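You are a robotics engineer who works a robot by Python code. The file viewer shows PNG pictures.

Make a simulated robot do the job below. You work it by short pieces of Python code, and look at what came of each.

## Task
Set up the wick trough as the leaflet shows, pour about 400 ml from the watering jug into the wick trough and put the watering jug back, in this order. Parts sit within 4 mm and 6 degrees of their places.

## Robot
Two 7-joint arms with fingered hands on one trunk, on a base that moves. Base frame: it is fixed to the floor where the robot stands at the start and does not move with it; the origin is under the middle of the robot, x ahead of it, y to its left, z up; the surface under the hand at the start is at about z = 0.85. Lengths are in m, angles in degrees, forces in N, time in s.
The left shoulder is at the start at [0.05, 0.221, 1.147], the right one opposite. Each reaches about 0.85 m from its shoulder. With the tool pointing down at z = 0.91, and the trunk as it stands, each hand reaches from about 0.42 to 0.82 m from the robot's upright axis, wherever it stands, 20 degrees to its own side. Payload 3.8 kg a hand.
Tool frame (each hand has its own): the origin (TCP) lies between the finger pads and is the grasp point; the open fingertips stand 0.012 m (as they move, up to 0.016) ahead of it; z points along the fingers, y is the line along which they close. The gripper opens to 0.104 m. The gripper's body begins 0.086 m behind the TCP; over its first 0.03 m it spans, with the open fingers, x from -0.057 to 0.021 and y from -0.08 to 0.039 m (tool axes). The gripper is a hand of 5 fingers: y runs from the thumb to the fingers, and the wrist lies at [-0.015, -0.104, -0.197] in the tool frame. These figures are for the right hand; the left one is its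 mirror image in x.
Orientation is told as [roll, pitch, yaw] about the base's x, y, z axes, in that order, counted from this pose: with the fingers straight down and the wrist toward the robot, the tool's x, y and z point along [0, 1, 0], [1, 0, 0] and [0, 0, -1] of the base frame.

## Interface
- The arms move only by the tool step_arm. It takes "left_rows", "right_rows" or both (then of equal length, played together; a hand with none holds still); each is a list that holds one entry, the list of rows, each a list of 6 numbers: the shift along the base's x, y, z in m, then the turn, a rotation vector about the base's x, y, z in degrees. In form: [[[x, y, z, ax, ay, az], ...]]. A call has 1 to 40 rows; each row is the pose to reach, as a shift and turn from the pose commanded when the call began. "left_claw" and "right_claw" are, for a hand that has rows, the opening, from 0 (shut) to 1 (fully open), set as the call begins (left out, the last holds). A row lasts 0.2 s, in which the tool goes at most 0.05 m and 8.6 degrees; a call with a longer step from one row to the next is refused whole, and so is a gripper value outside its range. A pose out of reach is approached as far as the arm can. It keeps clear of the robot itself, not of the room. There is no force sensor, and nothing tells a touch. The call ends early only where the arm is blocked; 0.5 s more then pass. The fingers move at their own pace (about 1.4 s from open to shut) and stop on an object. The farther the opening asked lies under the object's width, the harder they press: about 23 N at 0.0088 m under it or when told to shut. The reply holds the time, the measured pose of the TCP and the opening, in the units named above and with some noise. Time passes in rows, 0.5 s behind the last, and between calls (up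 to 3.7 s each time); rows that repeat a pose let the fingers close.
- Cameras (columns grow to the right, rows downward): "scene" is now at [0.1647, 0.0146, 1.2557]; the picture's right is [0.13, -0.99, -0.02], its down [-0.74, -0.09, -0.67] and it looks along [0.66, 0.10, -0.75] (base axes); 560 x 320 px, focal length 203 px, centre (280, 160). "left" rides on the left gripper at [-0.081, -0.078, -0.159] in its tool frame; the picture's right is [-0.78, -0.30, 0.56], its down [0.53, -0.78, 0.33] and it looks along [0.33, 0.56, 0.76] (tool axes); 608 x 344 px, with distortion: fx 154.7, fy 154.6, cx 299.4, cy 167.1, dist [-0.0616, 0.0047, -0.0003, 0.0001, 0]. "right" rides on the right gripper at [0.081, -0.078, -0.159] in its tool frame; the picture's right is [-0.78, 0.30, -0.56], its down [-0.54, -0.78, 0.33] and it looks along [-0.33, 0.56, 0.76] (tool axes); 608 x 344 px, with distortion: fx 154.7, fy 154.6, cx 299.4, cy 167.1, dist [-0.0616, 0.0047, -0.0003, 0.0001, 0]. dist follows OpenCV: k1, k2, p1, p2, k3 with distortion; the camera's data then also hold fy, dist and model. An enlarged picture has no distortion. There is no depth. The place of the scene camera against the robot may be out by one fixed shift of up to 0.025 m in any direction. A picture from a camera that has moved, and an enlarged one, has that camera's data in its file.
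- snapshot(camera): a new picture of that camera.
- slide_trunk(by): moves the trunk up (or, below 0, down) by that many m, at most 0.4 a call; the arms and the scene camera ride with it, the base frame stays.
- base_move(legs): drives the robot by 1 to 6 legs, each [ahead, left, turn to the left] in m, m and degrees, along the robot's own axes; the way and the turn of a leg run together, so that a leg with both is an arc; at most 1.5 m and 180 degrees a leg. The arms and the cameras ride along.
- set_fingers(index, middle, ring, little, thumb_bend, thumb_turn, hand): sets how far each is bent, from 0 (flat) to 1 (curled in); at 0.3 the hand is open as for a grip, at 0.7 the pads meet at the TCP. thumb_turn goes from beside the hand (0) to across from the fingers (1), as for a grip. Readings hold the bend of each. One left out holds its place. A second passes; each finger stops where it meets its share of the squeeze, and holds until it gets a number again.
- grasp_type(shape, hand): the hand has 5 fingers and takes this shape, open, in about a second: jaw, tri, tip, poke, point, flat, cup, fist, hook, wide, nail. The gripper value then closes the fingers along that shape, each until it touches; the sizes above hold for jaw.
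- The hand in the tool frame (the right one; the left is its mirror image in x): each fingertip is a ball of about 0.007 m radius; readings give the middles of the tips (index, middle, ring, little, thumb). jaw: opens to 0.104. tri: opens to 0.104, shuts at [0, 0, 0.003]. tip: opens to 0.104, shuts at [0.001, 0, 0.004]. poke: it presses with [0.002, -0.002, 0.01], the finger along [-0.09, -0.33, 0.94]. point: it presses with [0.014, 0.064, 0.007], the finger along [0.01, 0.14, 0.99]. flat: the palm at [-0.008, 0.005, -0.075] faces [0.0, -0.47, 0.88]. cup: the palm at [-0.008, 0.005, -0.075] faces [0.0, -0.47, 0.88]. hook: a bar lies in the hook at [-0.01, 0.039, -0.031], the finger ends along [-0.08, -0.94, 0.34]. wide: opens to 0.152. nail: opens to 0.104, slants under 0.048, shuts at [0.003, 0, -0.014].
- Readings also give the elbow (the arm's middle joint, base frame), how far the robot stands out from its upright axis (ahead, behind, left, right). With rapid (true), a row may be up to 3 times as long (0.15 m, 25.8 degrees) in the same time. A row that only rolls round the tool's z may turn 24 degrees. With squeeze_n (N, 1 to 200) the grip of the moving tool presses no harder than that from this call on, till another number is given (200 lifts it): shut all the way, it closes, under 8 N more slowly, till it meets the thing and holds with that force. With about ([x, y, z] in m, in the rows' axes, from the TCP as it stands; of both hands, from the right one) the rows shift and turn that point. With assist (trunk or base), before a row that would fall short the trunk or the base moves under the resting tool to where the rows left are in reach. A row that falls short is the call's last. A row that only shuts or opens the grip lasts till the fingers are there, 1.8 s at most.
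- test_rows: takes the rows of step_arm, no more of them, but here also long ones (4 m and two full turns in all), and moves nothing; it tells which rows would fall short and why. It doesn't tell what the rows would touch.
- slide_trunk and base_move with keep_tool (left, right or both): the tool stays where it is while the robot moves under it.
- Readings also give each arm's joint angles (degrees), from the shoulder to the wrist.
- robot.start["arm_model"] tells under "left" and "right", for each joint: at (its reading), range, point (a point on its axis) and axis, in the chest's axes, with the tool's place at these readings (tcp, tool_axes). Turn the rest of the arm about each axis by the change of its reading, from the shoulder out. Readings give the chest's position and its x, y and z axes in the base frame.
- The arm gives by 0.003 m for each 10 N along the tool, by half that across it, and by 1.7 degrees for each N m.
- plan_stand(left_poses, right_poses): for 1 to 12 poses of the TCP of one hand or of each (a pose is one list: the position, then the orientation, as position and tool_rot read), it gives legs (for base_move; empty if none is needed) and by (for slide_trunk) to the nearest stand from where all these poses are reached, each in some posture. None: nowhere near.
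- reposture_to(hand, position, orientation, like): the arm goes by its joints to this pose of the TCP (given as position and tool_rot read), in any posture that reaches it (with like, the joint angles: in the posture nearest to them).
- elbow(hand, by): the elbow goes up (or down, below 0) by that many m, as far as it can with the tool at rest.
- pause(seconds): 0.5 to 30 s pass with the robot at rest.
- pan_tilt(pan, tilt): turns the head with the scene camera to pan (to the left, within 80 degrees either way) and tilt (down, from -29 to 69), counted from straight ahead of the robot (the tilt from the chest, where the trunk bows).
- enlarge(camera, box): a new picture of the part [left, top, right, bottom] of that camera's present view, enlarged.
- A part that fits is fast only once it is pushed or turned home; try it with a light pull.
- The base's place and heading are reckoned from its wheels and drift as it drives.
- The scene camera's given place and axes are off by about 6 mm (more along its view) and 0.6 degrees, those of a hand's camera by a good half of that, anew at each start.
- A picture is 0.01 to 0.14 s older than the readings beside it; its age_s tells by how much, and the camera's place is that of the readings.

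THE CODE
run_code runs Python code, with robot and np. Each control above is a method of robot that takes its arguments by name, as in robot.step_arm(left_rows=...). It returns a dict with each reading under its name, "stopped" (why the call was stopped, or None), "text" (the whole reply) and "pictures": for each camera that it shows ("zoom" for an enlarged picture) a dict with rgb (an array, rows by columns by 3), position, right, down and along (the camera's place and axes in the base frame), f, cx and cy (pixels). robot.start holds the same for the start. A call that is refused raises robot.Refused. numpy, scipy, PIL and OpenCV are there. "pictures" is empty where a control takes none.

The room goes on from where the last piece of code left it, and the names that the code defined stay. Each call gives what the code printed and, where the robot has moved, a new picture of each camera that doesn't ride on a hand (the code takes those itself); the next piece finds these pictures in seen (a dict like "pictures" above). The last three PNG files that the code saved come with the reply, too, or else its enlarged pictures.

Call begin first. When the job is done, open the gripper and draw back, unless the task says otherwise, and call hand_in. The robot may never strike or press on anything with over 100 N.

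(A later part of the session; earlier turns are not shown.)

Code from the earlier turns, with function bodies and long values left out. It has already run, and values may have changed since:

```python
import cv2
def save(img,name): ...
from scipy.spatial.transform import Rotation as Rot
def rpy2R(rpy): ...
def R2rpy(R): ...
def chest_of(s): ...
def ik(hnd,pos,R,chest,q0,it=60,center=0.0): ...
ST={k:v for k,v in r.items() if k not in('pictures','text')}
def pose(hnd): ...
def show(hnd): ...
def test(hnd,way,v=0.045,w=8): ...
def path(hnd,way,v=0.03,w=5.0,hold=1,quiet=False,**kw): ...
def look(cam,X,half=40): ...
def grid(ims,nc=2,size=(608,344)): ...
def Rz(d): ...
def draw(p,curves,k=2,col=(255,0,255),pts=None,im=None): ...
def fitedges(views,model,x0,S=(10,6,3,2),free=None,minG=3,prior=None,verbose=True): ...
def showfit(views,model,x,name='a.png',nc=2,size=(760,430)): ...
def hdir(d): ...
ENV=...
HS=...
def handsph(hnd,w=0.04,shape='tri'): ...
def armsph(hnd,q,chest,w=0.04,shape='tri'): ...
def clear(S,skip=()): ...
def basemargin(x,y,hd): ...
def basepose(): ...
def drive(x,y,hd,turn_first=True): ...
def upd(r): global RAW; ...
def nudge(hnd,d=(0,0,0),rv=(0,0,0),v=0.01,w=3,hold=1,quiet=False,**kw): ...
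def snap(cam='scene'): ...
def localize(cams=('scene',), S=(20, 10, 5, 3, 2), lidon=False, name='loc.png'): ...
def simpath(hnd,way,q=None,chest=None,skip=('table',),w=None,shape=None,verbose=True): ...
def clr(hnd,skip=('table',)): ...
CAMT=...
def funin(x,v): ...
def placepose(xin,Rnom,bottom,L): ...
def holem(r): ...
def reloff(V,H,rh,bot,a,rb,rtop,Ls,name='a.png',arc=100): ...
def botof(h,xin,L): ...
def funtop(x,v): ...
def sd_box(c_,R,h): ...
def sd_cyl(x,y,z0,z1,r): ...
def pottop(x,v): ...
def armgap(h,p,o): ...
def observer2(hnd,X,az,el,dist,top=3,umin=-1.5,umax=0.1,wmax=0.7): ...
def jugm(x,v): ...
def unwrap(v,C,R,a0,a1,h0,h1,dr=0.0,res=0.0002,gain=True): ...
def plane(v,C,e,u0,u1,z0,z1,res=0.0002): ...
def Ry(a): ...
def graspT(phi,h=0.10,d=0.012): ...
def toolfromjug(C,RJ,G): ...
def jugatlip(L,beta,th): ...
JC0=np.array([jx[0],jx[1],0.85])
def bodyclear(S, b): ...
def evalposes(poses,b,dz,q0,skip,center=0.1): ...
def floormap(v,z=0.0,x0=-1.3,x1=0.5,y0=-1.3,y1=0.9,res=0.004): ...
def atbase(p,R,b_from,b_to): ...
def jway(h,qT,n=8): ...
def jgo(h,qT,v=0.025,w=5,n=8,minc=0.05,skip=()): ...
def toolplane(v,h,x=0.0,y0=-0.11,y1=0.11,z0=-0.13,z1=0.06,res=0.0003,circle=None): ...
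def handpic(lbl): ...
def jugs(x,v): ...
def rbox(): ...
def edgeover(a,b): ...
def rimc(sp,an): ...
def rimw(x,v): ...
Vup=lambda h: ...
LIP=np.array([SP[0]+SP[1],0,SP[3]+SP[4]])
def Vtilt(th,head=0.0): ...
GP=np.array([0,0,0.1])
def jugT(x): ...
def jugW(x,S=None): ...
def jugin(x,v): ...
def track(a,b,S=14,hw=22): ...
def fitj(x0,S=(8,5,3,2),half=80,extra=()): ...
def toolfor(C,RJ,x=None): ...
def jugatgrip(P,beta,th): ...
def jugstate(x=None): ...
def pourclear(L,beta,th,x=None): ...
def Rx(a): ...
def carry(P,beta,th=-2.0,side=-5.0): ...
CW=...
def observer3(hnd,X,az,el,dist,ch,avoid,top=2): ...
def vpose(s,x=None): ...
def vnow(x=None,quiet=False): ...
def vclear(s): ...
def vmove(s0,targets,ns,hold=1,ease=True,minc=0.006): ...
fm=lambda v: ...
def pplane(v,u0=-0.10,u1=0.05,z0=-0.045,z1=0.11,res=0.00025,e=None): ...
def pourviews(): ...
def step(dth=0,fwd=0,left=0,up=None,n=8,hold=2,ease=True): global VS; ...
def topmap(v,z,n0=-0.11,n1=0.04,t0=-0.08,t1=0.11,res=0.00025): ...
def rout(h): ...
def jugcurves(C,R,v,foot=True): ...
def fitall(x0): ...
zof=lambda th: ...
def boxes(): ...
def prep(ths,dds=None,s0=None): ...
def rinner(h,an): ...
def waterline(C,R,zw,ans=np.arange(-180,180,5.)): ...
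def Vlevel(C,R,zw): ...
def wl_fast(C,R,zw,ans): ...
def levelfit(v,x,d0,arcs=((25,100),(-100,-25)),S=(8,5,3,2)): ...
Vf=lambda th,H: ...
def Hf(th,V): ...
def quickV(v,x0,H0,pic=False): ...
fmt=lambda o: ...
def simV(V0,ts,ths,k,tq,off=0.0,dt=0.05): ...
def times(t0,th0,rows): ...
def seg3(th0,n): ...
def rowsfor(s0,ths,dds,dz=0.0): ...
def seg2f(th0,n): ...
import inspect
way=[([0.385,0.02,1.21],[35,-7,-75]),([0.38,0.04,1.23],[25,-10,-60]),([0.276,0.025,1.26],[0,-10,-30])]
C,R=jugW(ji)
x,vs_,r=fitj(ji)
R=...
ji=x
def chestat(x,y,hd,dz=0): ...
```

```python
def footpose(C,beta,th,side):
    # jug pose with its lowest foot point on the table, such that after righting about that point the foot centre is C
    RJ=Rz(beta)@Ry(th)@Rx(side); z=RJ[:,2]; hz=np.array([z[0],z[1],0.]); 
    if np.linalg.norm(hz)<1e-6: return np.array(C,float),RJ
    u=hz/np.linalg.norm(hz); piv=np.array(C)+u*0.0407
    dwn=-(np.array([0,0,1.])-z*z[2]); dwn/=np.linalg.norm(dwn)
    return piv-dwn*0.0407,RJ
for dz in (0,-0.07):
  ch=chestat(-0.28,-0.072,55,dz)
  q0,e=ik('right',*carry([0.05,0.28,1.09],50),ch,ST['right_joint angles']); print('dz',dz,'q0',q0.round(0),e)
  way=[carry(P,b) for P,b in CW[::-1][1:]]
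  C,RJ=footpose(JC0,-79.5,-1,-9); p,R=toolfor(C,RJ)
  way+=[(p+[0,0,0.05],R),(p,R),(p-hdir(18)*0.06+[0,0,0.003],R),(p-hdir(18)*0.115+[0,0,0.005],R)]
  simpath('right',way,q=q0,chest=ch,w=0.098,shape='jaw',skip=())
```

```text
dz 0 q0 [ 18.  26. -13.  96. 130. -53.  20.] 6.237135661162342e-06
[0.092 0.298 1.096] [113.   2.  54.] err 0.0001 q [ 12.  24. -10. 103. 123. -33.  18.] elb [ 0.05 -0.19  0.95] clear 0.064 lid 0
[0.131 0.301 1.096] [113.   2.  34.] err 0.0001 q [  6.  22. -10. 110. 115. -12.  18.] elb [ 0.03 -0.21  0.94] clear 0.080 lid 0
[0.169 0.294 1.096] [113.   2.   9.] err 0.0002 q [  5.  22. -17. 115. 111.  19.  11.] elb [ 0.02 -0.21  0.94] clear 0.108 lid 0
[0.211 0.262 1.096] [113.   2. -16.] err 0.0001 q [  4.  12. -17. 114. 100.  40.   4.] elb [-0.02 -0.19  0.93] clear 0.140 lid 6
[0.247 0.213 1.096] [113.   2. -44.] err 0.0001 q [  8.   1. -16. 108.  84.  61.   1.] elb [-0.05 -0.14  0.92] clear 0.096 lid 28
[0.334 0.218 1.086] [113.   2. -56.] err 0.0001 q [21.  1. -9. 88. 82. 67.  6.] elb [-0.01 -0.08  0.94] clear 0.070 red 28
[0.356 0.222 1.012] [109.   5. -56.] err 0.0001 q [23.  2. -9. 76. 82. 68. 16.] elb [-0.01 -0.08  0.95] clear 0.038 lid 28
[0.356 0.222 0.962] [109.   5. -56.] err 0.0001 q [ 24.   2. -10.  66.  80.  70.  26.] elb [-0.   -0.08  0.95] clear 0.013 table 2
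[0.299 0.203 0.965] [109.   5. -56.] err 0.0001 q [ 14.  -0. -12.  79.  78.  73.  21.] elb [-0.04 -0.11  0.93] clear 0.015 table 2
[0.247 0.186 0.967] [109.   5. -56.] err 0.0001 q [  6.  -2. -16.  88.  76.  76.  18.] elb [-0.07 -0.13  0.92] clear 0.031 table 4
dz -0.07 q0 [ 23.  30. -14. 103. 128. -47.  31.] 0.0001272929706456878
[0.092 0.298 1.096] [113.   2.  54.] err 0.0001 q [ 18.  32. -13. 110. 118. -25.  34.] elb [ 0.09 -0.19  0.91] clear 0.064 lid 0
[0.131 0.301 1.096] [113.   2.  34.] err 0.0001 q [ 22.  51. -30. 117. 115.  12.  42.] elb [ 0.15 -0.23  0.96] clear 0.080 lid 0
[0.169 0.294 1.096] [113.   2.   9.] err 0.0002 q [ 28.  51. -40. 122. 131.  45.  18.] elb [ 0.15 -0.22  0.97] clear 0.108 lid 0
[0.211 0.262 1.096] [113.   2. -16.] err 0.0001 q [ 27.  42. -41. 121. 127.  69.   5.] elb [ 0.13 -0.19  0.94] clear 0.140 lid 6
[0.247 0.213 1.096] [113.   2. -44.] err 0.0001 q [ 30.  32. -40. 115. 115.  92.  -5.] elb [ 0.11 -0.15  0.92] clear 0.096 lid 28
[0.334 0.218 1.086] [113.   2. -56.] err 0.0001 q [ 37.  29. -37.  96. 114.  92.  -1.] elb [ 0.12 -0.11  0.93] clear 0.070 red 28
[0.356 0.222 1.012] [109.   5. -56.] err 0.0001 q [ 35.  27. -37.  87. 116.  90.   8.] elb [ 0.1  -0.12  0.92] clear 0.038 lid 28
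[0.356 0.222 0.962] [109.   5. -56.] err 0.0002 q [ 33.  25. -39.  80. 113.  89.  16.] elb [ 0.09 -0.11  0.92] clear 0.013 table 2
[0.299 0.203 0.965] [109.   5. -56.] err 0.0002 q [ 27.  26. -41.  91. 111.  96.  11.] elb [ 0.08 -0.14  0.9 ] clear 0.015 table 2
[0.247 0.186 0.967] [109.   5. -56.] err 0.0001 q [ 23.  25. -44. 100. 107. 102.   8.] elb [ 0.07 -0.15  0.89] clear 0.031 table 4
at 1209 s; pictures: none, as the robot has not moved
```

```python
way=[carry([0.292,-0.22,1.095],17)]
print(test('right',way)['text'][:30]); simpath('right',way,w=0.098,shape='jaw',skip=())
path('right',way,v=0.008,w=2); jugstate()
print([round(basemargin(-0.172+(-0.28+0.172)*t,-0.3375+(-0.072+0.3375)*t,22.2),3) for t in np.linspace(0,1,5)],[round(basemargin(-0.28,-0.072,h),3) for h in (22,30,40,55)])
drive(-0.28,-0.072,22.2,turn_first=False)
x,vs_,r=fitj(ji); showfit([vs_,r],jugin,x); jugstate(x)
```

```text
every row is in reach
right fi
[ 0.299 -0.223  1.101] [113.   2.  41.] err 0.0001 q [ 18.  26. -13.  97. 129. -52.  21.] elb [ 0.07 -0.61  0.96] clear 0.054 funnel 28
right [0.2991, -0.2241, 1.1002] [112.4, 2.2, 41.41] w 0.0951 q [17.7, 26.0, -13.1, 97.0, 129.0, -52.4, 20.6] elb [0.069, -0.612, 0.962] chest [-0.1807, -0.343, 1.2184]
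jug foot [ 0.2983 -0.2287  0.9945] lip [ 0.3477 -0.1964  1.1721] beta 17.1 tilt -2.0 side -5.3
[np.float64(0.373), np.float64(0.381), np.float64(0.388), np.float64(0.396), np.float64(0.404)] [np.float64(0.404), np.float64(0.391), np.float64(0.379), np.float64(0.372)]
base [-0.2828, -0.0709, 22.41] margin 0.406
t 1213 in hand mm [ -4.7   4.8 -10.6] deg [-24.8 -12.6  -2.5] w 0.0951
jug foot [0.1906 0.0427 0.9941] lip [0.2412 0.0745 1.1714] beta 16.8 tilt -1.7 side -5.1
at 1213 s; pictures: scene, a.png
```

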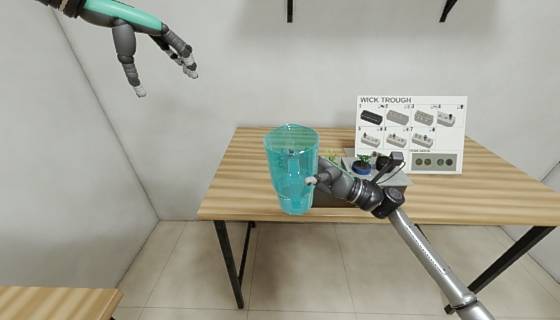

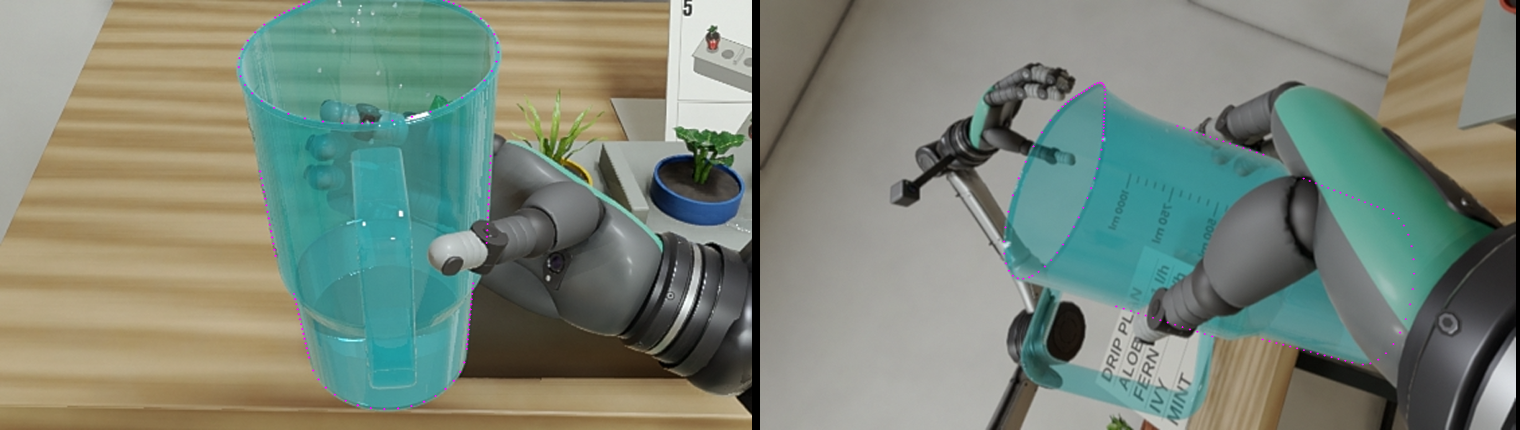

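```python
drive(-0.283,-0.071,55,turn_first=True)
upd(robot.pan_tilt(pan=-45,tilt=25)); localize(lidon=True)
upd(robot.pan_tilt(pan=-25,tilt=25))
x,vs_,r=fitj(ji); showfit([vs_,r],jugin,x); jugstate(x); show('right'); show('left')
```

```text
base [-0.2827, -0.0695, 55.11] margin 0.374
leaf n 82 D [-0.0019 -0.0039 -0.1037] med 0.06
DR [ 0.0067 -0.001  -1.2962] base [-0.2849, -0.0729, 54.9] margin 0.377
t 1218 in hand mm [ -4.3   5.2 -12.5] deg [-25.1 -12.7  -2.8] w 0.0951
jug foot [0.0522 0.2767 0.9942] lip [0.0767 0.3312 1.1715] beta 48.9 tilt -1.9 side -5.6
right [0.0508, 0.2808, 1.1006] [112.3, 2.3, 74.1] w 0.0951 q [17.7, 26.0, -13.1, 97.0, 129.0, -52.4, 20.6] elb [0.068, -0.173, 0.966] chest [-0.2884, -0.0808, 1.2171]
left [-0.103, 0.477, 1.2602] [-0.2, -10.2, 2.6] w 0.0844 q [89.5, 42.1, -42.9, 82.4, 91.4, -87.0, -13.1] elb [-0.461, 0.37, 1.219] chest [-0.2884, -0.0808, 1.2171]
at 1218 s; pictures: scene, a.png
```

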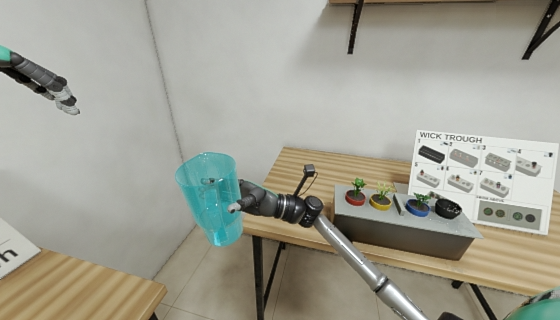

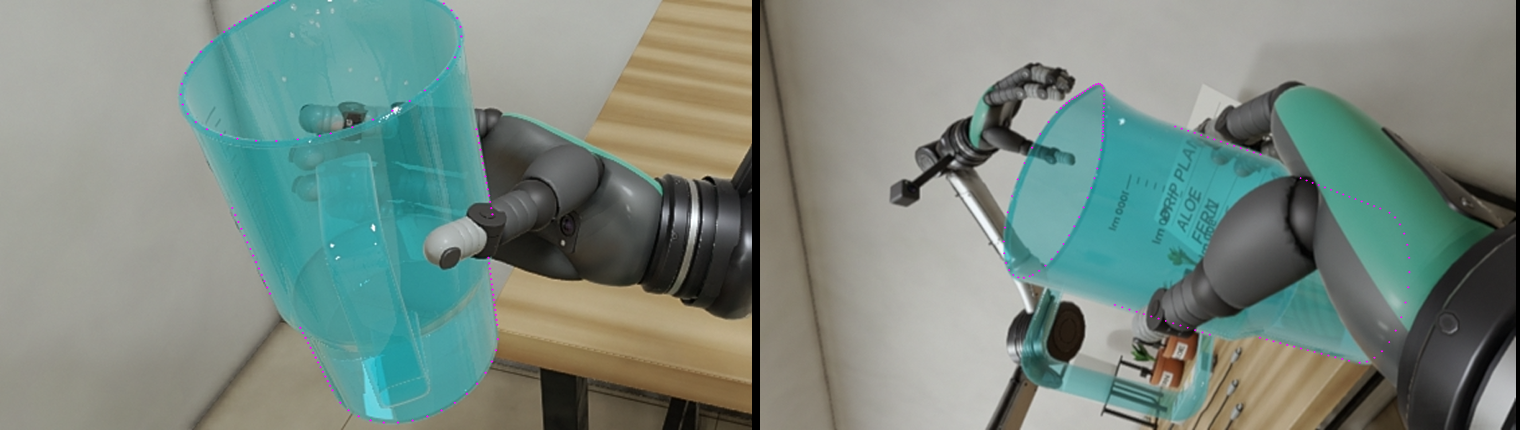

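```python
way=[carry(P,b) for P,b in CW[::-1][1:]]
print(test('right',way)['text'][:30]); c_=simpath('right',way,w=0.098,shape='jaw',skip=())
if c_>0.04:
    path('right',way[:4],v=0.012,w=2.5)
    x,vs_,r=fitj(ji); showfit([vs_,r],jugin,x); jugstate(x)
```

```text
every row is in reach
right fi
[0.092 0.298 1.096] [113.   2.  54.] err 0.0001 q [ 12.  24.  -9. 103. 123. -34.  18.] elb [ 0.04 -0.19  0.95] clear 0.071 lid 0
[0.131 0.301 1.096] [113.   2.  34.] err 0.0001 q [  6.  22.  -9. 110. 115. -13.  18.] elb [ 0.02 -0.21  0.94] clear 0.080 lid 0
[0.169 0.294 1.096] [113.   2.   9.] err 0.0002 q [  5.  22. -16. 114. 111.  18.  12.] elb [ 0.02 -0.21  0.94] clear 0.108 lid 0
[0.211 0.262 1.096] [113.   2. -16.] err 0.0001 q [  4.  12. -16. 114. 100.  39.   5.] elb [-0.03 -0.18  0.93] clear 0.140 lid 6
[0.247 0.213 1.096] [113.   2. -44.] err 0.0001 q [  7.   1. -15. 108.  84.  61.   1.] elb [-0.06 -0.14  0.92] clear 0.096 lid 28
[0.334 0.218 1.086] [113.   2. -56.] err 0.0001 q [22.  1. -9. 88. 82. 66.  6.] elb [-0.02 -0.08  0.94] clear 0.070 red 28
right [0.2102, 0.2626, 1.0933] [112.7, 2.4, -15.6] w 0.1011 q [3.8, 12.1, -16.3, 113.8, 99.8, 39.2, 5.3] elb [-0.029, -0.184, 0.928] chest [-0.2883, -0.0808, 1.2169]
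t 1226 in hand mm [ -5.6   5.3 -10.8] deg [-26.5 -13.   -1.2] w 0.1011
jug foot [0.2048 0.2598 0.9889] lip [0.261  0.2398 1.1663] beta -39.2 tilt -2.2 side -6.4
at 1226 s; pictures: scene, a.png
```

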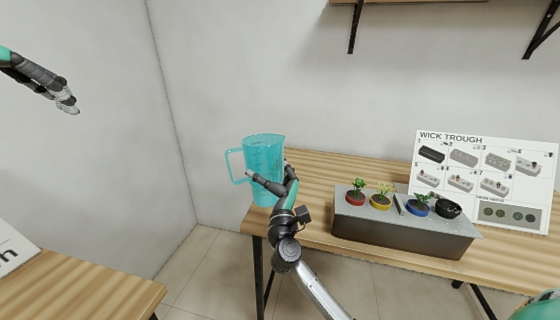

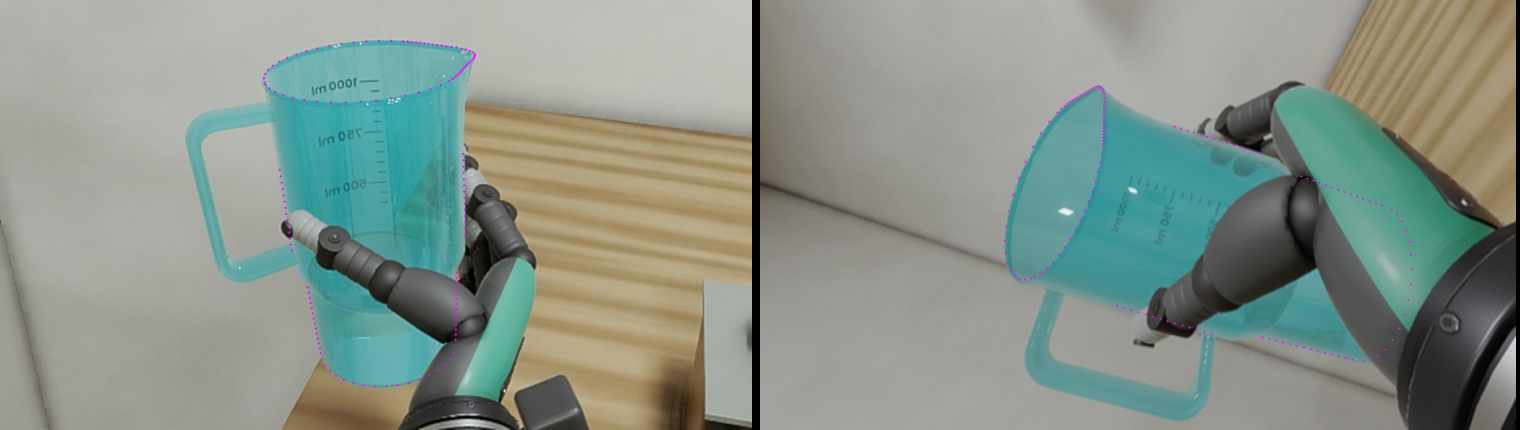

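```python
print(ST['right_bend'],ST['right_fingertips'])
ji=x
way=[carry([0.25,0.22,1.08],-68,-2,-7),carry([0.33,0.222,1.05],-79.5,-2,-8)]
c_=simpath('right',way,w=0.098,shape='jaw',skip=())
if c_>0.03: path('right',way,v=0.010,w=2.2)
x,vs_,r=fitj(ji); showfit([vs_,r],jugin,x); jugstate(x); print(ST['right_bend'],ST['right_fingertips'])
```

```text
[0.32, 0.35, 0.36, 0.3, 0.31, 0.98] [[0.0057, 0.0537, 0.0045], [-0.0126, 0.0517, 0.0057], [-0.028, 0.0515, -0.0004], [-0.0439, 0.0578, -0.0206], [-0.0019, -0.0584, 0.0018]]
[0.247 0.212 1.085] [112.   3. -45.] err 0.0001 q [  7.   1. -15. 106.  84.  62.   3.] elb [-0.06 -0.14  0.92] clear 0.087 lid 28
[0.326 0.215 1.055] [111.   3. -56.] err 0.0001 q [ 20.   1. -10.  86.  81.  68.   9.] elb [-0.03 -0.09  0.94] clear 0.053 lid 28
right [0.3261, 0.2147, 1.0578] [111.4, 2.6, -56.5] w 0.0946 q [23.5, 13.6, -23.0, 86.4, 95.6, 80.5, 8.5] elb [0.035, -0.111, 0.956] chest [-0.2889, -0.0799, 1.2172]
t 1231 in hand mm [ -4.4   5.1 -12.1] deg [-26.3 -13.8  -3.3] w 0.0946
jug foot [0.3185 0.2138 0.952 ] lip [0.3493 0.164  1.1298] beta -82.3 tilt -3.1 side -7.6
[0.32, 0.35, 0.36, 0.3, 0.34, 0.98] [[0.0064, 0.0543, 0.0047], [-0.0109, 0.0523, 0.0043], [-0.028, 0.0515, -0.0004], [-0.0439, 0.0578, -0.0206], [-0.0004, -0.0571, 0.0016]]
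at 1231 s; pictures: scene, a.png
```

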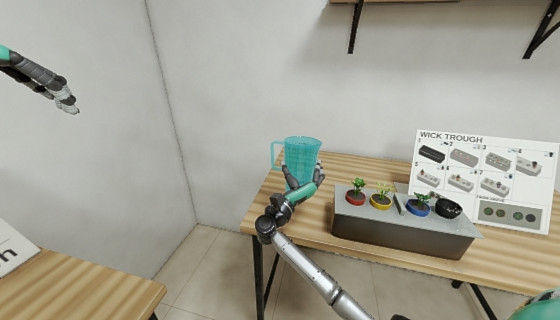

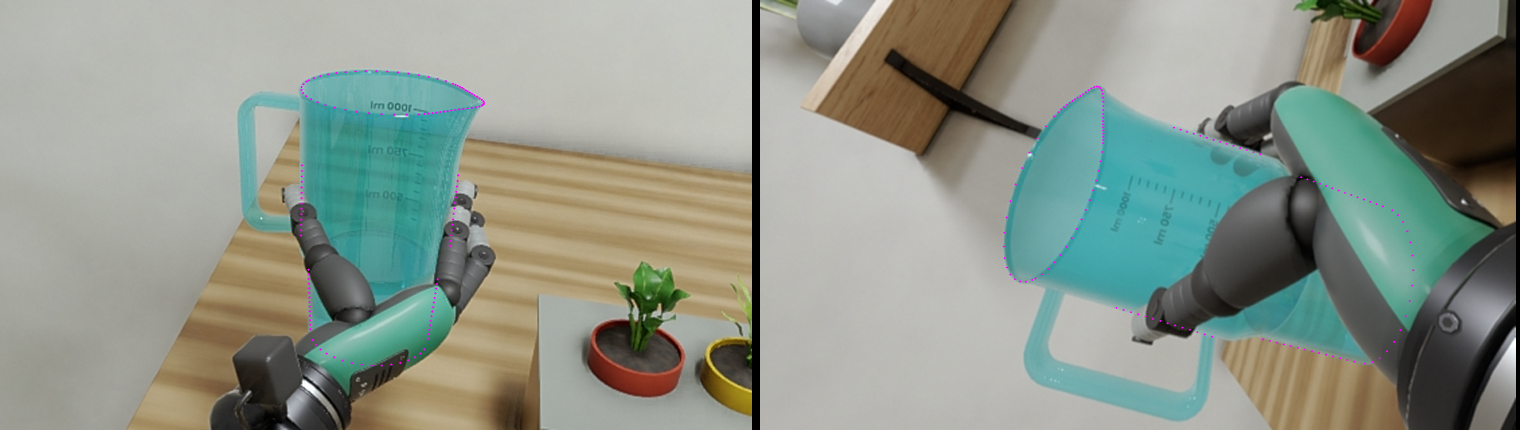

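```python
ji=(ji+x)/2
C,RJ=footpose(JC0,-79.5,-1,-10); p,R=toolfor(C,RJ); print(C,p,R2rpy(R))
simpath('right',[(p+[0,0,0.06],R),(p+[0,0,0.02],R),(p,R)],w=0.098,shape='jaw',skip=())
way=[(p+[0,0,0.06],R),(p+[0,0,0.022],R)]
print(test('right',way)['text'][:25])
path('right',way,v=0.008,w=1.5)
x,vs_,r=fitj(ji); showfit([vs_,r],jugin,x); jugstate(x)
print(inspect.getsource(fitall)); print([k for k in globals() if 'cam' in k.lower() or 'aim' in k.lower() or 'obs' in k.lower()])
```

```text
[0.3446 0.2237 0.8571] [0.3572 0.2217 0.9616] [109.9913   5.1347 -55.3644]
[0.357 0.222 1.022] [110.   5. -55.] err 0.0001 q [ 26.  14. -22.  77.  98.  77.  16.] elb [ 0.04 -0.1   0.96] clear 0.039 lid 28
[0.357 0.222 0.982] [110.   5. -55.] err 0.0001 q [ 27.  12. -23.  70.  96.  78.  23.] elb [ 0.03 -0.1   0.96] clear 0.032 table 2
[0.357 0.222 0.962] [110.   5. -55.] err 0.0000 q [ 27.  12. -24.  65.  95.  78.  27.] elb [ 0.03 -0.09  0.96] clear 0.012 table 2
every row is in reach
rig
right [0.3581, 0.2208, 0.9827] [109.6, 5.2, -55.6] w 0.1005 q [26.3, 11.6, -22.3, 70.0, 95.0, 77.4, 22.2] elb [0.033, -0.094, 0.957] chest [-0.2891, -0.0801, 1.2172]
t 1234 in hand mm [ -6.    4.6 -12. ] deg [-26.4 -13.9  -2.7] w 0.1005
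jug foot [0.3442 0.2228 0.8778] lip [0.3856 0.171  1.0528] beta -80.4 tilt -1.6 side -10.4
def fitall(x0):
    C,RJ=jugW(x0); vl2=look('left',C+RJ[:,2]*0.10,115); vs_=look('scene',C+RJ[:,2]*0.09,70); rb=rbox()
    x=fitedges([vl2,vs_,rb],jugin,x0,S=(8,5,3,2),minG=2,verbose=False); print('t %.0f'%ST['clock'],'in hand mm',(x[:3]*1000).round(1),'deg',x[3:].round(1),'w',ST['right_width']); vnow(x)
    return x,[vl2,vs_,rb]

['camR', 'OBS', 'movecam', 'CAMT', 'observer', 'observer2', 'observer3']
at 1234 s; pictures: scene, a.png
```

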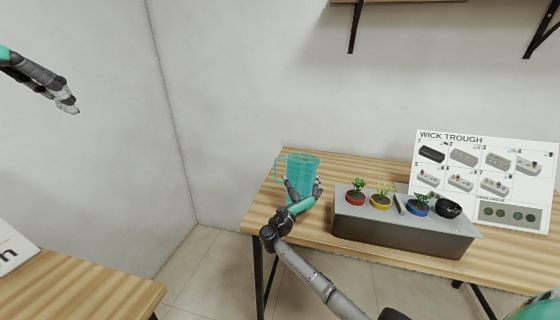

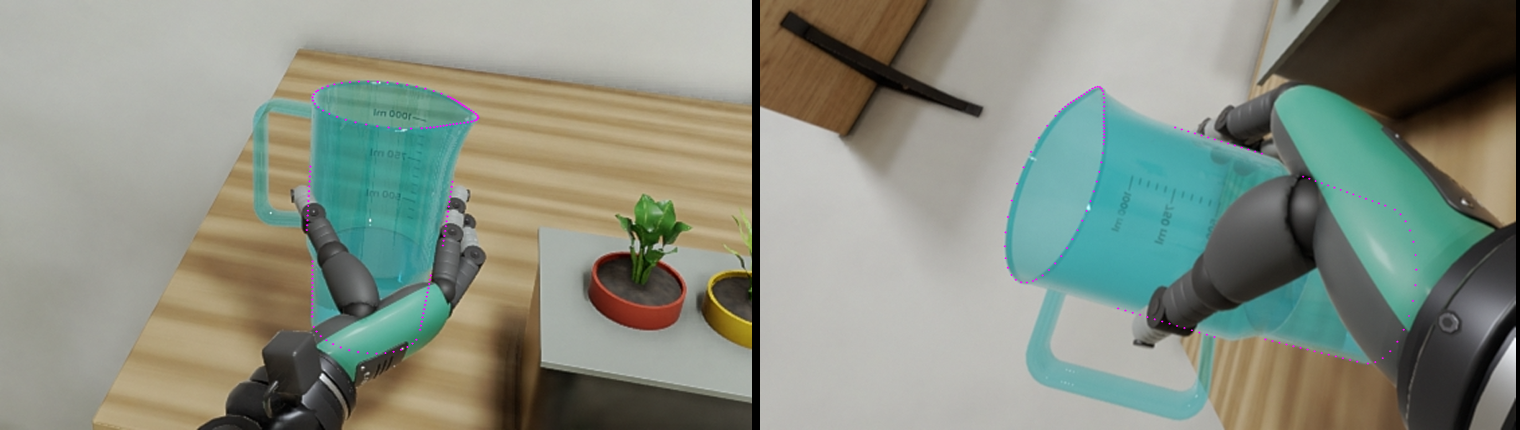

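```python
upd(robot.pan_tilt(pan=0,tilt=20)); s=snap('scene'); l=snap('left'); save(grid([s['rgb'],l['rgb']],2,(760,430)),'a.png')
```

```text
at 1236 s; pictures: scene, a.png
```

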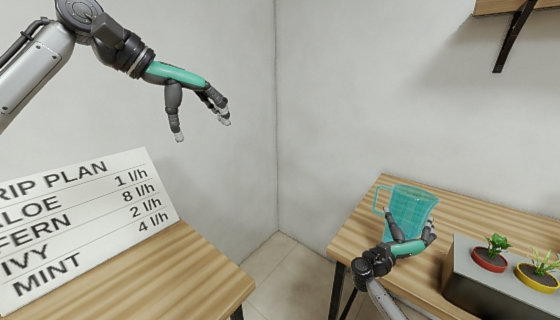

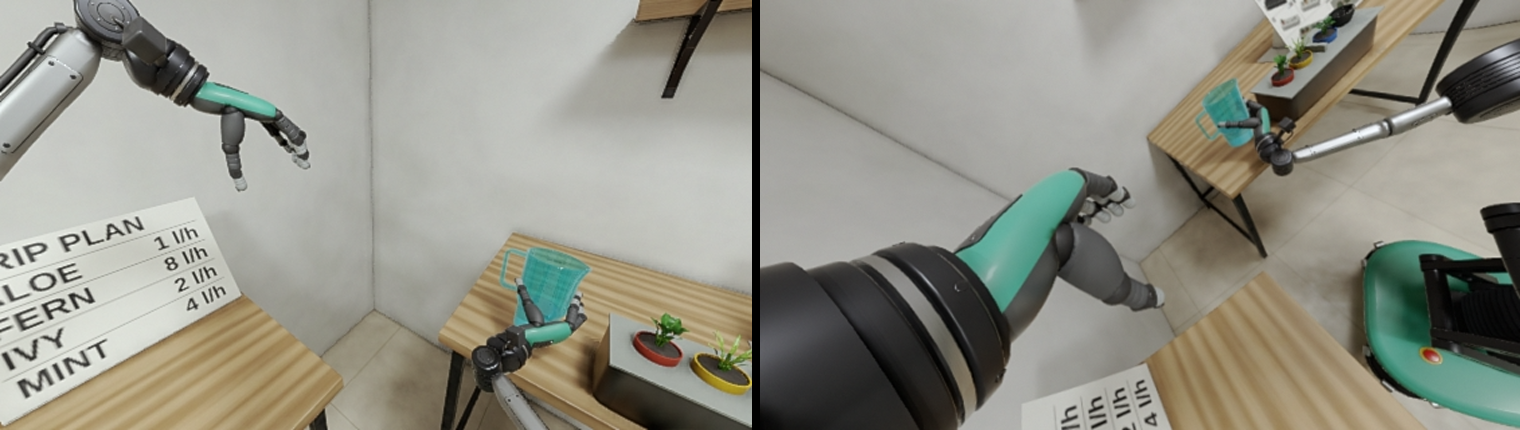

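```python
ch=chest_of(ST); av=armsph('right',ST['right_joint angles'],ch,0.1,'jaw')
Cj,Rj=jugW(x); av=np.vstack([av,[[*(Cj+Rj@[0,0,h]),0.065] for h in (0.04,0.1,0.15)],[[*(Cj+Rj@[-0.08,0,h]),0.04] for h in (0.07,0.14)]])
A=hdir(15.85+0)
def sidetab(P):
    # side table and its sign (kept generous)
    d1=np.linalg.norm(np.maximum(np.c_[P[:,0]+0.09,0.38-P[:,1],P[:,2]-0.75],0),axis=1)
    d2=np.linalg.norm(np.maximum(np.c_[P[:,0]+0.10,0.60-P[:,1],P[:,2]-1.06],0),axis=1)
    return np.minimum(d1,d2)
ENV['side']=sidetab
for az,el,d in((135,15,0.36),(130,12,0.38),(140,15,0.34),(125,15,0.36)):
    print(az,el,d); observer3('left',[0.30,0.22,0.89],az,el,d,ch,av,3)
```

```text
135 15 0.36
130 12 0.38
140 15 0.34
125 15 0.36
at 1236 s; pictures: none, as the robot has not moved
```

```python
def observer4(X,Cs,top=6):
    X=np.array(X); q0=np.array(ST['left_joint angles']); out=[]
    for C in Cs:
      C=np.array(C)
      for yaw in range(-45,46,15):
        for pit in(0,-20,-40,-60):
          for rol in(-20,0,20,40):
            o=[rol,pit,yaw]; R=rpy2R(o); v=CAMT['left'][1]@R.T@(X-C)
            if v[2]<=0: continue
            u=v[0]/v[2]; w_=v[1]/v[2]
            if not(0.3<u<1.2 and abs(w_)<0.65): continue
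            p=C-R@CAMT['left'][0]; q,e=ik('left',p,R,ch,q0,30)
            if e>1e-3 or q[3]<15: continue
            S=armsph('left',q,ch,0.084,'jaw'); cl=clear(S); d=(np.linalg.norm(S[:,None,:3]-av[None,:,:3],axis=2)-S[:,None,3]-av[None,:,3]).min()
            out.append((min(cl[0],d,0.08)-np.abs(q-q0).sum()*5e-5-0.1*C[2]+0.1*C[0],C,p.round(3),o,round(float(cl[0]),3),cl[1],round(float(d),3),round(float(u),2),round(float(w_),2),q.round(0)))
    out.sort(key=lambda a:-a[0])
    for a in out[:top]: print('   obs',a[1:])
observer4([0.30,0.22,0.89],[[0.0,0.45,1.05],[-0.03,0.42,1.0],[0.02,0.40,1.02],[-0.05,0.45,1.1],[0.03,0.45,1.12]])
```

```text
obs (array([0.02, 0.4 , 1.02]), array([0.205, 0.447, 0.981]), [40, -20, -45], 0.123, 'side', 0.104, 0.43, -0.63, array([  74.,   -6.,  -44.,   24.,  101.,  -48., -113.]))
   obs (array([0.02, 0.4 , 1.02]), array([0.144, 0.456, 0.88 ]), [-20, -20, 15], 0.075, 'side', 0.174, 0.94, -0.52, array([ 66.,  -1., -45.,  23.,  96., -43., -50.]))
   obs (array([0.02, 0.4 , 1.02]), array([0.182, 0.481, 0.948]), [0, -40, 0], 0.077, 'side', 0.162, 1.14, -0.46, array([ 67.,  -4., -34.,  21., 108., -39., -87.]))
   obs (array([-0.03,  0.42,  1.  ]), array([0.155, 0.467, 0.961]), [40, -20, -45], 0.074, 'side', 0.153, 0.3, -0.63, array([  65.,    6.,  -45.,   42.,  100.,  -48., -108.]))
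   obs (array([-0.05,  0.45,  1.1 ]), array([0.135, 0.497, 1.061]), [40, -20, -45], 0.094, 'side', 0.2, 0.55, -0.61, array([ 73.,  11., -43.,  46.,  98., -55., -98.]))
   obs (array([-0.05,  0.45,  1.1 ]), array([0.115, 0.506, 1.012]), [20, -20, -30], 0.07, 'side', 0.211, 0.5, -0.6, array([ 76.,   8., -46.,  35.,  96., -59., -83.]))
at 1236 s; pictures: none, as the robot has not moved
```

```python
way=[([0.08,0.47,1.18],[20,-15,-25]),([0.17,0.47,1.0],[30,-20,-35])]
print(test('left',way)['text'][:60]); c_=simpath('left',way,skip=()); print(armgap('left',*way[-1]))
if c_>0.05: path('left',way,v=0.025,w=5)
upd(robot.pan_tilt(pan=-25,tilt=25))
C,RJ=jugW(x); vl=look('left',C+[-0.04,-0.01,0.06],85); vs_=look('scene',C+RJ[:,2]*0.09,70); rb=rbox()
x=fitedges([vl,vs_,rb],jugin,x,S=(8,5,3,2),minG=2,verbose=False); print(x); jugstate(x)
showfit([vl,vs_,rb],jugin,x); save(cv2.resize(vl['rgb'],None,fx=2,fy=2,interpolation=cv2.INTER_CUBIC),'b.png')
```

```text
every row is in reach
left fingertips at the last pose, as n
[0.08 0.47 1.18] [ 20. -15. -25.] err 0.0002 q [ 86.  19. -49.  62.  86. -68. -49.] elb [-0.34  0.35  1.19] clear 0.181 side 11
[0.17 0.47 1.  ] [ 30. -20. -35.] err 0.0002 q [ 73.   3. -46.  37.  92. -50. -88.] elb [-0.28  0.3   1.12] clear 0.107 side 0
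0.18785468233595448
left [0.1689, 0.4696, 1.0028] [29.8, -19.9, -34.7] w 0.0844 q [71.9, 3.0, -44.9, 38.7, 90.0, -50.3, -87.1] elb [-0.284, 0.304, 1.126] chest [-0.289, -0.0802, 1.2176]
[ -0.0057   0.0029  -0.0108 -26.8025 -13.5672  -0.1119]
jug foot [0.3426 0.2213 0.8781] lip [0.3869 0.1705 1.0526] beta -77.5 tilt -1.2 side -10.5
at 1242 s; pictures: scene, a.png, b.png
```

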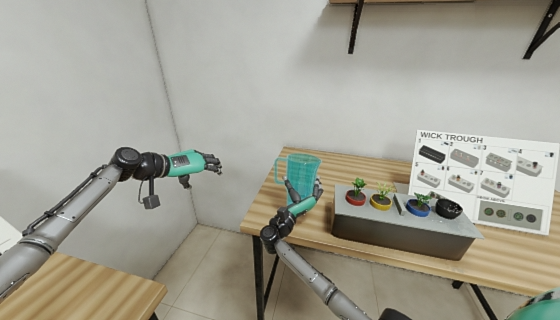

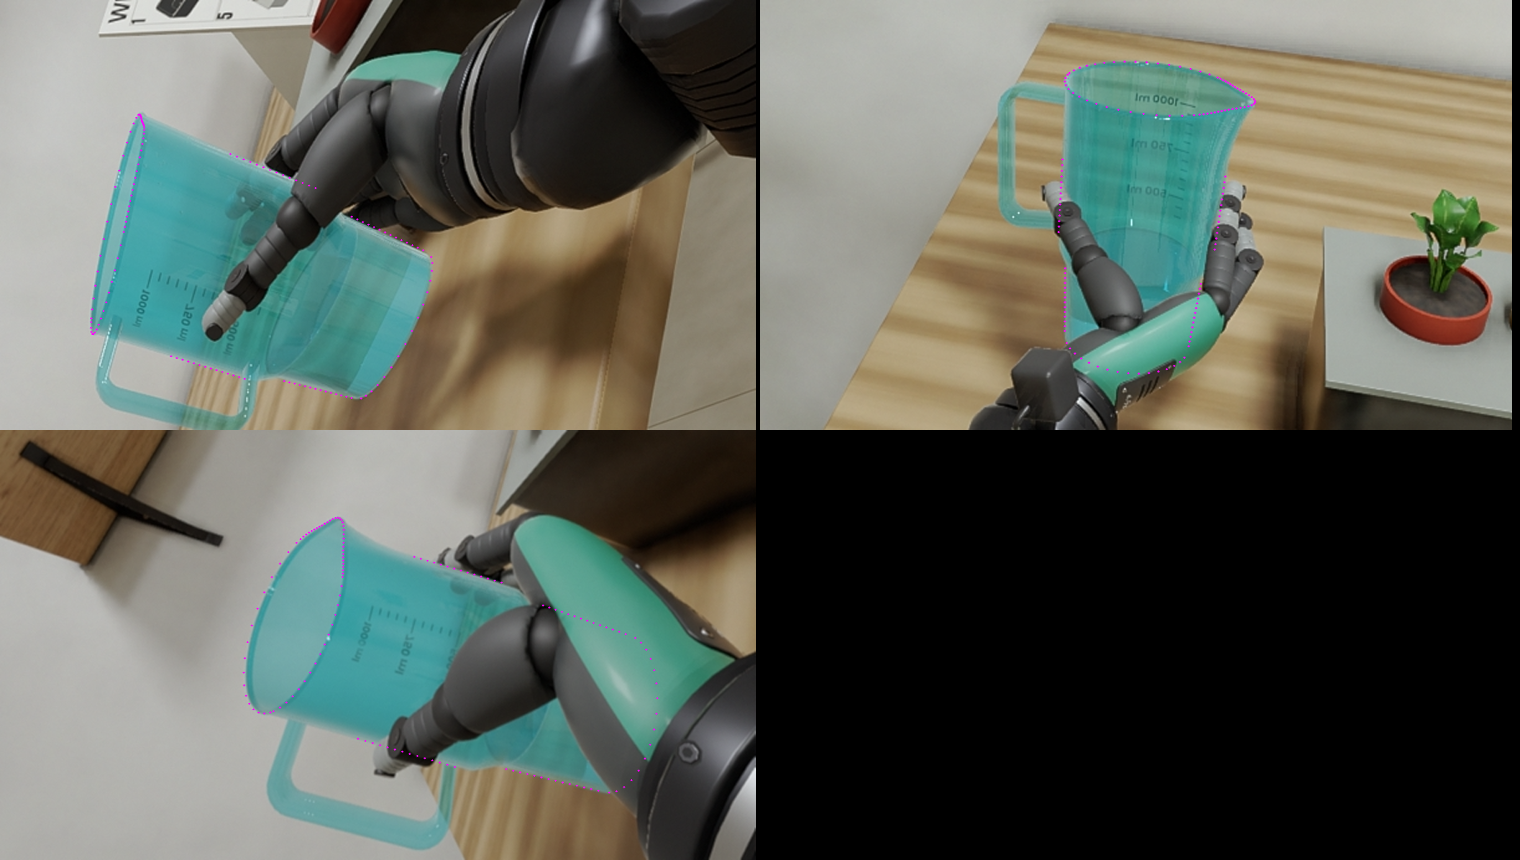

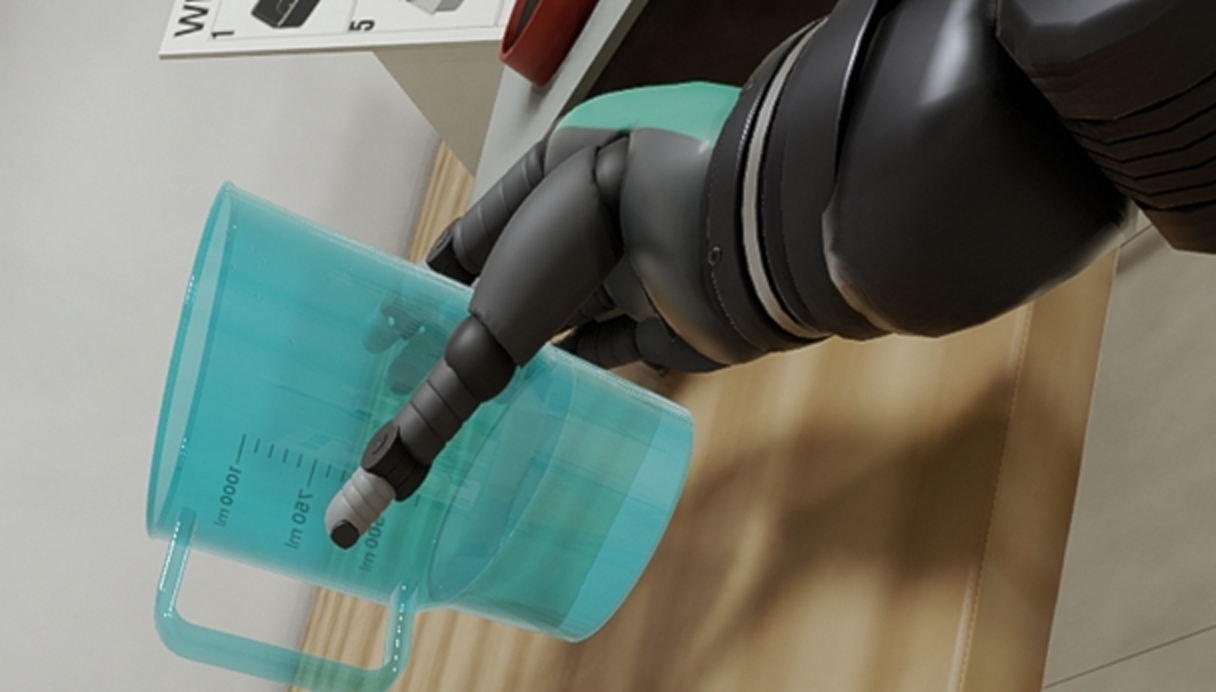

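```python
def fit3(x0):
    C,RJ=jugW(x0); vl=look('left',C+[-0.02,-0.01,0.06],85); vs_=look('scene',C+RJ[:,2]*0.09,70); rb=rbox()
    x=fitedges([vl,vs_,rb],jugin,x0,S=(8,5,3,2),minG=2,verbose=False); print('in hand',(x[:3]*1000).round(1),x[3:].round(1),'w',ST['right_width'])
    C,R,*_=jugstate(x); print('lowest foot z %.4f'%(C[2]-0.0407*np.hypot(R[0,2],R[1,2])))
    save(grid([draw(vl,jugin(x,vl)),draw(vs_,jugin(x,vs_)),draw(rb,jugin(x,rb)),vl['rgb']],2,(760,430)),'a.png'); return x
nudge('right',[0.001,0.0015,-0.0195],v=0.0025); x=fit3(x); clr('right',())
```

```text
right [0.3581, 0.223, 0.9642] [109.8, 5.3, -55.3] w 0.101 q [27.4, 11.4, -24.0, 65.0, 94.9, 78.2, 26.4] elb [0.031, -0.088, 0.959] chest [-0.289, -0.0812, 1.2194]
in hand [ -5.7   2.8 -11.1] [-27.3 -12.7   2.1] w 0.101
jug foot [0.342  0.2244 0.8596] lip [0.3896 0.1735 1.0333] beta -75.1 tilt -0.5 side -10.7
lowest foot z 0.8521
clear now 0.016 table 2
at 1244 s; pictures: scene, a.png
```

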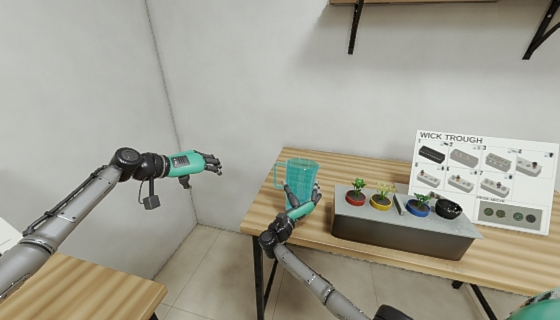

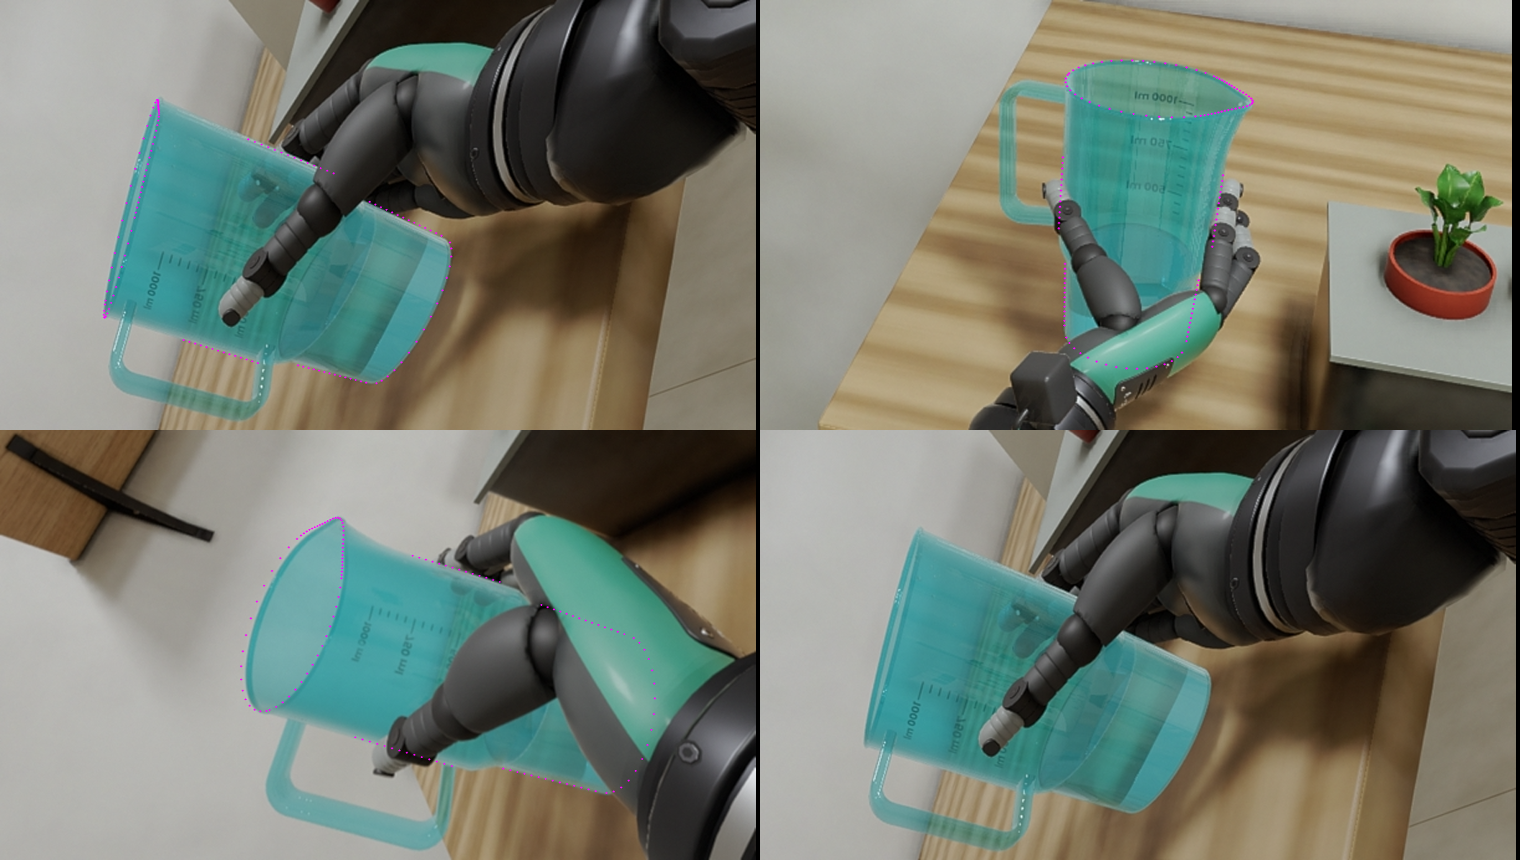

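```python
ji=(ji+x)/2
nudge('right',[0.0015,0,-0.0035],v=0.001,hold=2)
C,R=jugW(ji); z=R[:,2]; u=np.array([z[0],z[1],0]); u/=np.linalg.norm(u); ax=np.cross(u,[0,0,1.])  # rotation about ax tips the top back toward the wrist
PIV=C+u*0.0407; PIV[2]=0.85; p0,R0=pose('right'); print('u',u,'piv',PIV, 'check',Rot.from_rotvec(ax*10,degrees=True).apply(z))
def arcpose(a,hr): 
    return PIV+Rot.from_rotvec(ax*a,degrees=True).apply(p0-PIV),Rot.from_rotvec(ax*hr,degrees=True).as_matrix()@R0
way=[arcpose(2.5,1),arcpose(5,2),arcpose(7.5,2.5),arcpose(10.3,3)]
simpath('right',way,w=0.1,shape='jaw',skip=())
pp,RR=way[1]; nudge('right',pp-p0,ax*2,v=0.0015,w=0.5,hold=2); x=fit3(ji); clr('right',())
```

```text
right [0.3582, 0.2231, 0.9616] [109.9, 5.0, -55.4] w 0.101 q [27.6, 11.4, -24.1, 64.2, 94.7, 78.1, 27.1] elb [0.028, -0.088, 0.963] chest [-0.2904, -0.0813, 1.2188]
u [0.9522 0.3056 0.    ] piv [0.3828 0.2369 0.85  ] check [0.0052 0.0017 1.    ]
[0.354 0.222 0.96 ] [111.   5. -55.] err 0.0001 q [ 28.  11. -25.  63.  94.  79.  28.] elb [ 0.03 -0.09  0.96] clear 0.009 table 2
[0.349 0.22  0.959] [112.   4. -55.] err 0.0001 q [ 27.  11. -25.  63.  93.  80.  30.] elb [ 0.03 -0.09  0.96] clear 0.007 table 2
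[0.345 0.219 0.957] [112.   4. -55.] err 0.0000 q [ 27.  11. -25.  63.  92.  80.  30.] elb [ 0.03 -0.09  0.96] clear 0.006 table 2
[0.34  0.217 0.955] [113.   4. -55.] err 0.0000 q [ 26.  11. -26.  63.  92.  81.  31.] elb [ 0.03 -0.09  0.96] clear 0.006 table 2
right [0.3491, 0.2196, 0.9602] [111.9, 4.4, -55.2] w 0.0979 q [27.1, 11.2, -24.9, 63.2, 92.6, 79.7, 29.5] elb [0.029, -0.092, 0.962] chest [-0.2905, -0.0814, 1.2188]
in hand [ -4.5   5.3 -11.3] [-24.4 -11.6   0.3] w 0.0979
jug foot [0.3437 0.2249 0.8549] lip [0.3755 0.1656 1.0295] beta -76.9 tilt 0.7 side -5.7
lowest foot z 0.8508
clear now 0.008 table 2
at 1247 s; pictures: scene, a.png
```

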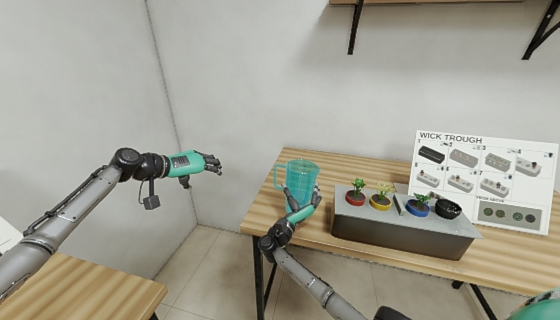

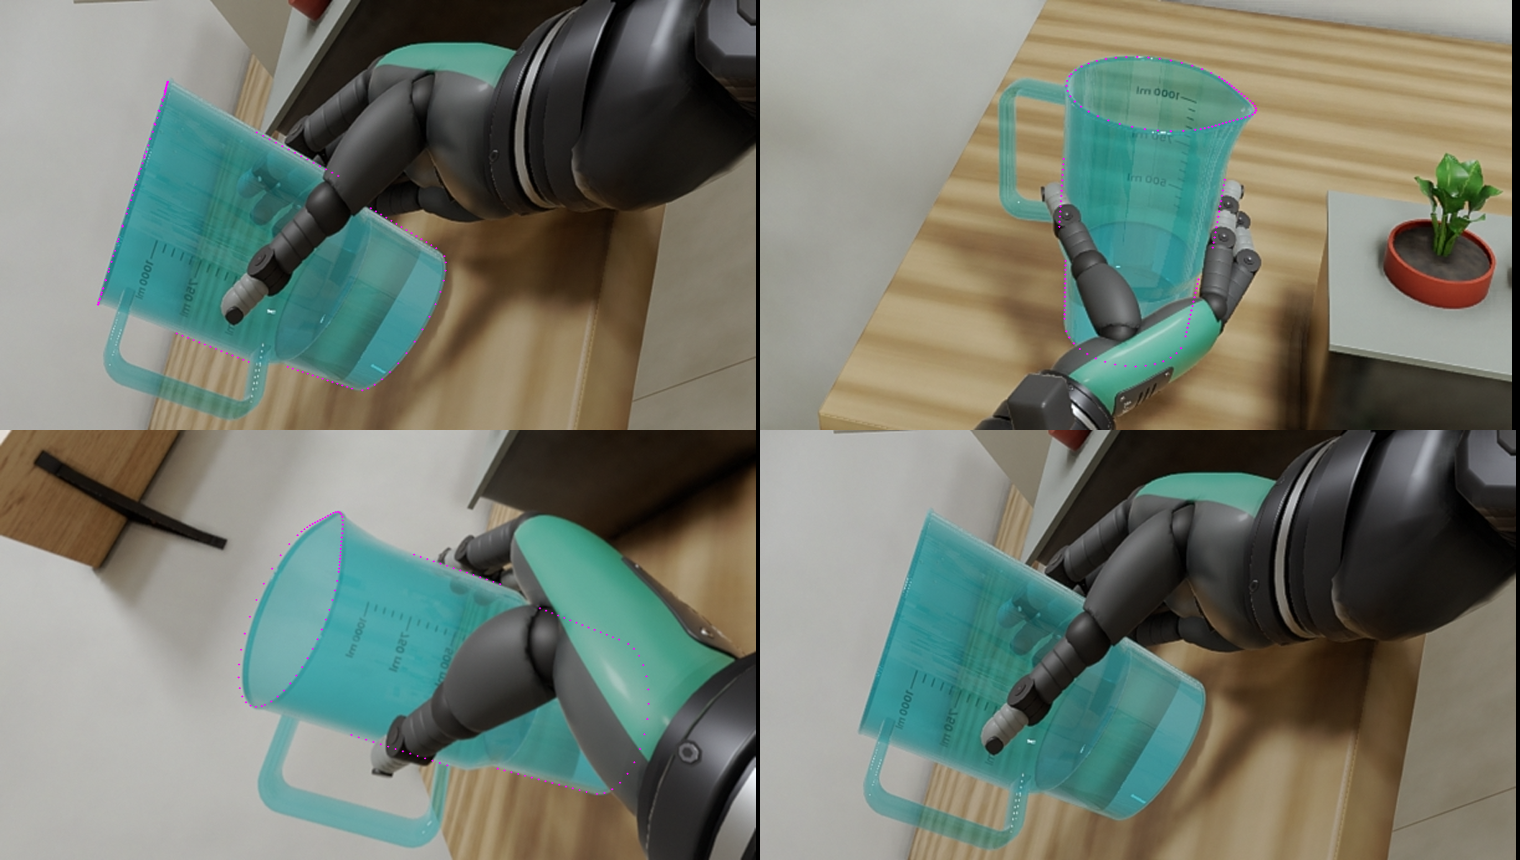

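```python
ji=x
d=arcpose(10.6,2)[0]-arcpose(5,2)[0]; print(d)
nudge('right',d,v=0.0012,hold=2); x=fit3(ji); clr('right',()); print(ST['right_bend'],ST['right_fingertips'])
```

```text
[-0.0099 -0.0032 -0.0042]
right [0.3408, 0.217, 0.956] [112.0, 3.9, -55.1] w 0.1011 q [25.7, 11.1, -25.2, 64.6, 91.8, 80.4, 29.3] elb [0.028, -0.094, 0.959] chest [-0.2901, -0.0812, 1.2188]
in hand [-5.4  5.2 -8.5] [-19.8 -10.7  -0.5] w 0.1011
jug foot [0.3422 0.2253 0.8529] lip [0.359  0.1605 1.0277] beta -78.0 tilt 1.3 side -1.0
lowest foot z 0.8518
clear now 0.009 table 2
[0.32, 0.35, 0.36, 0.3, 0.32, 0.98] [[0.0073, 0.054, 0.0042], [-0.0113, 0.0526, 0.0053], [-0.0273, 0.0512, 0.0003], [-0.0439, 0.0578, -0.0206], [-0.002, -0.0586, 0.0016]]
at 1250 s; pictures: scene, a.png
```

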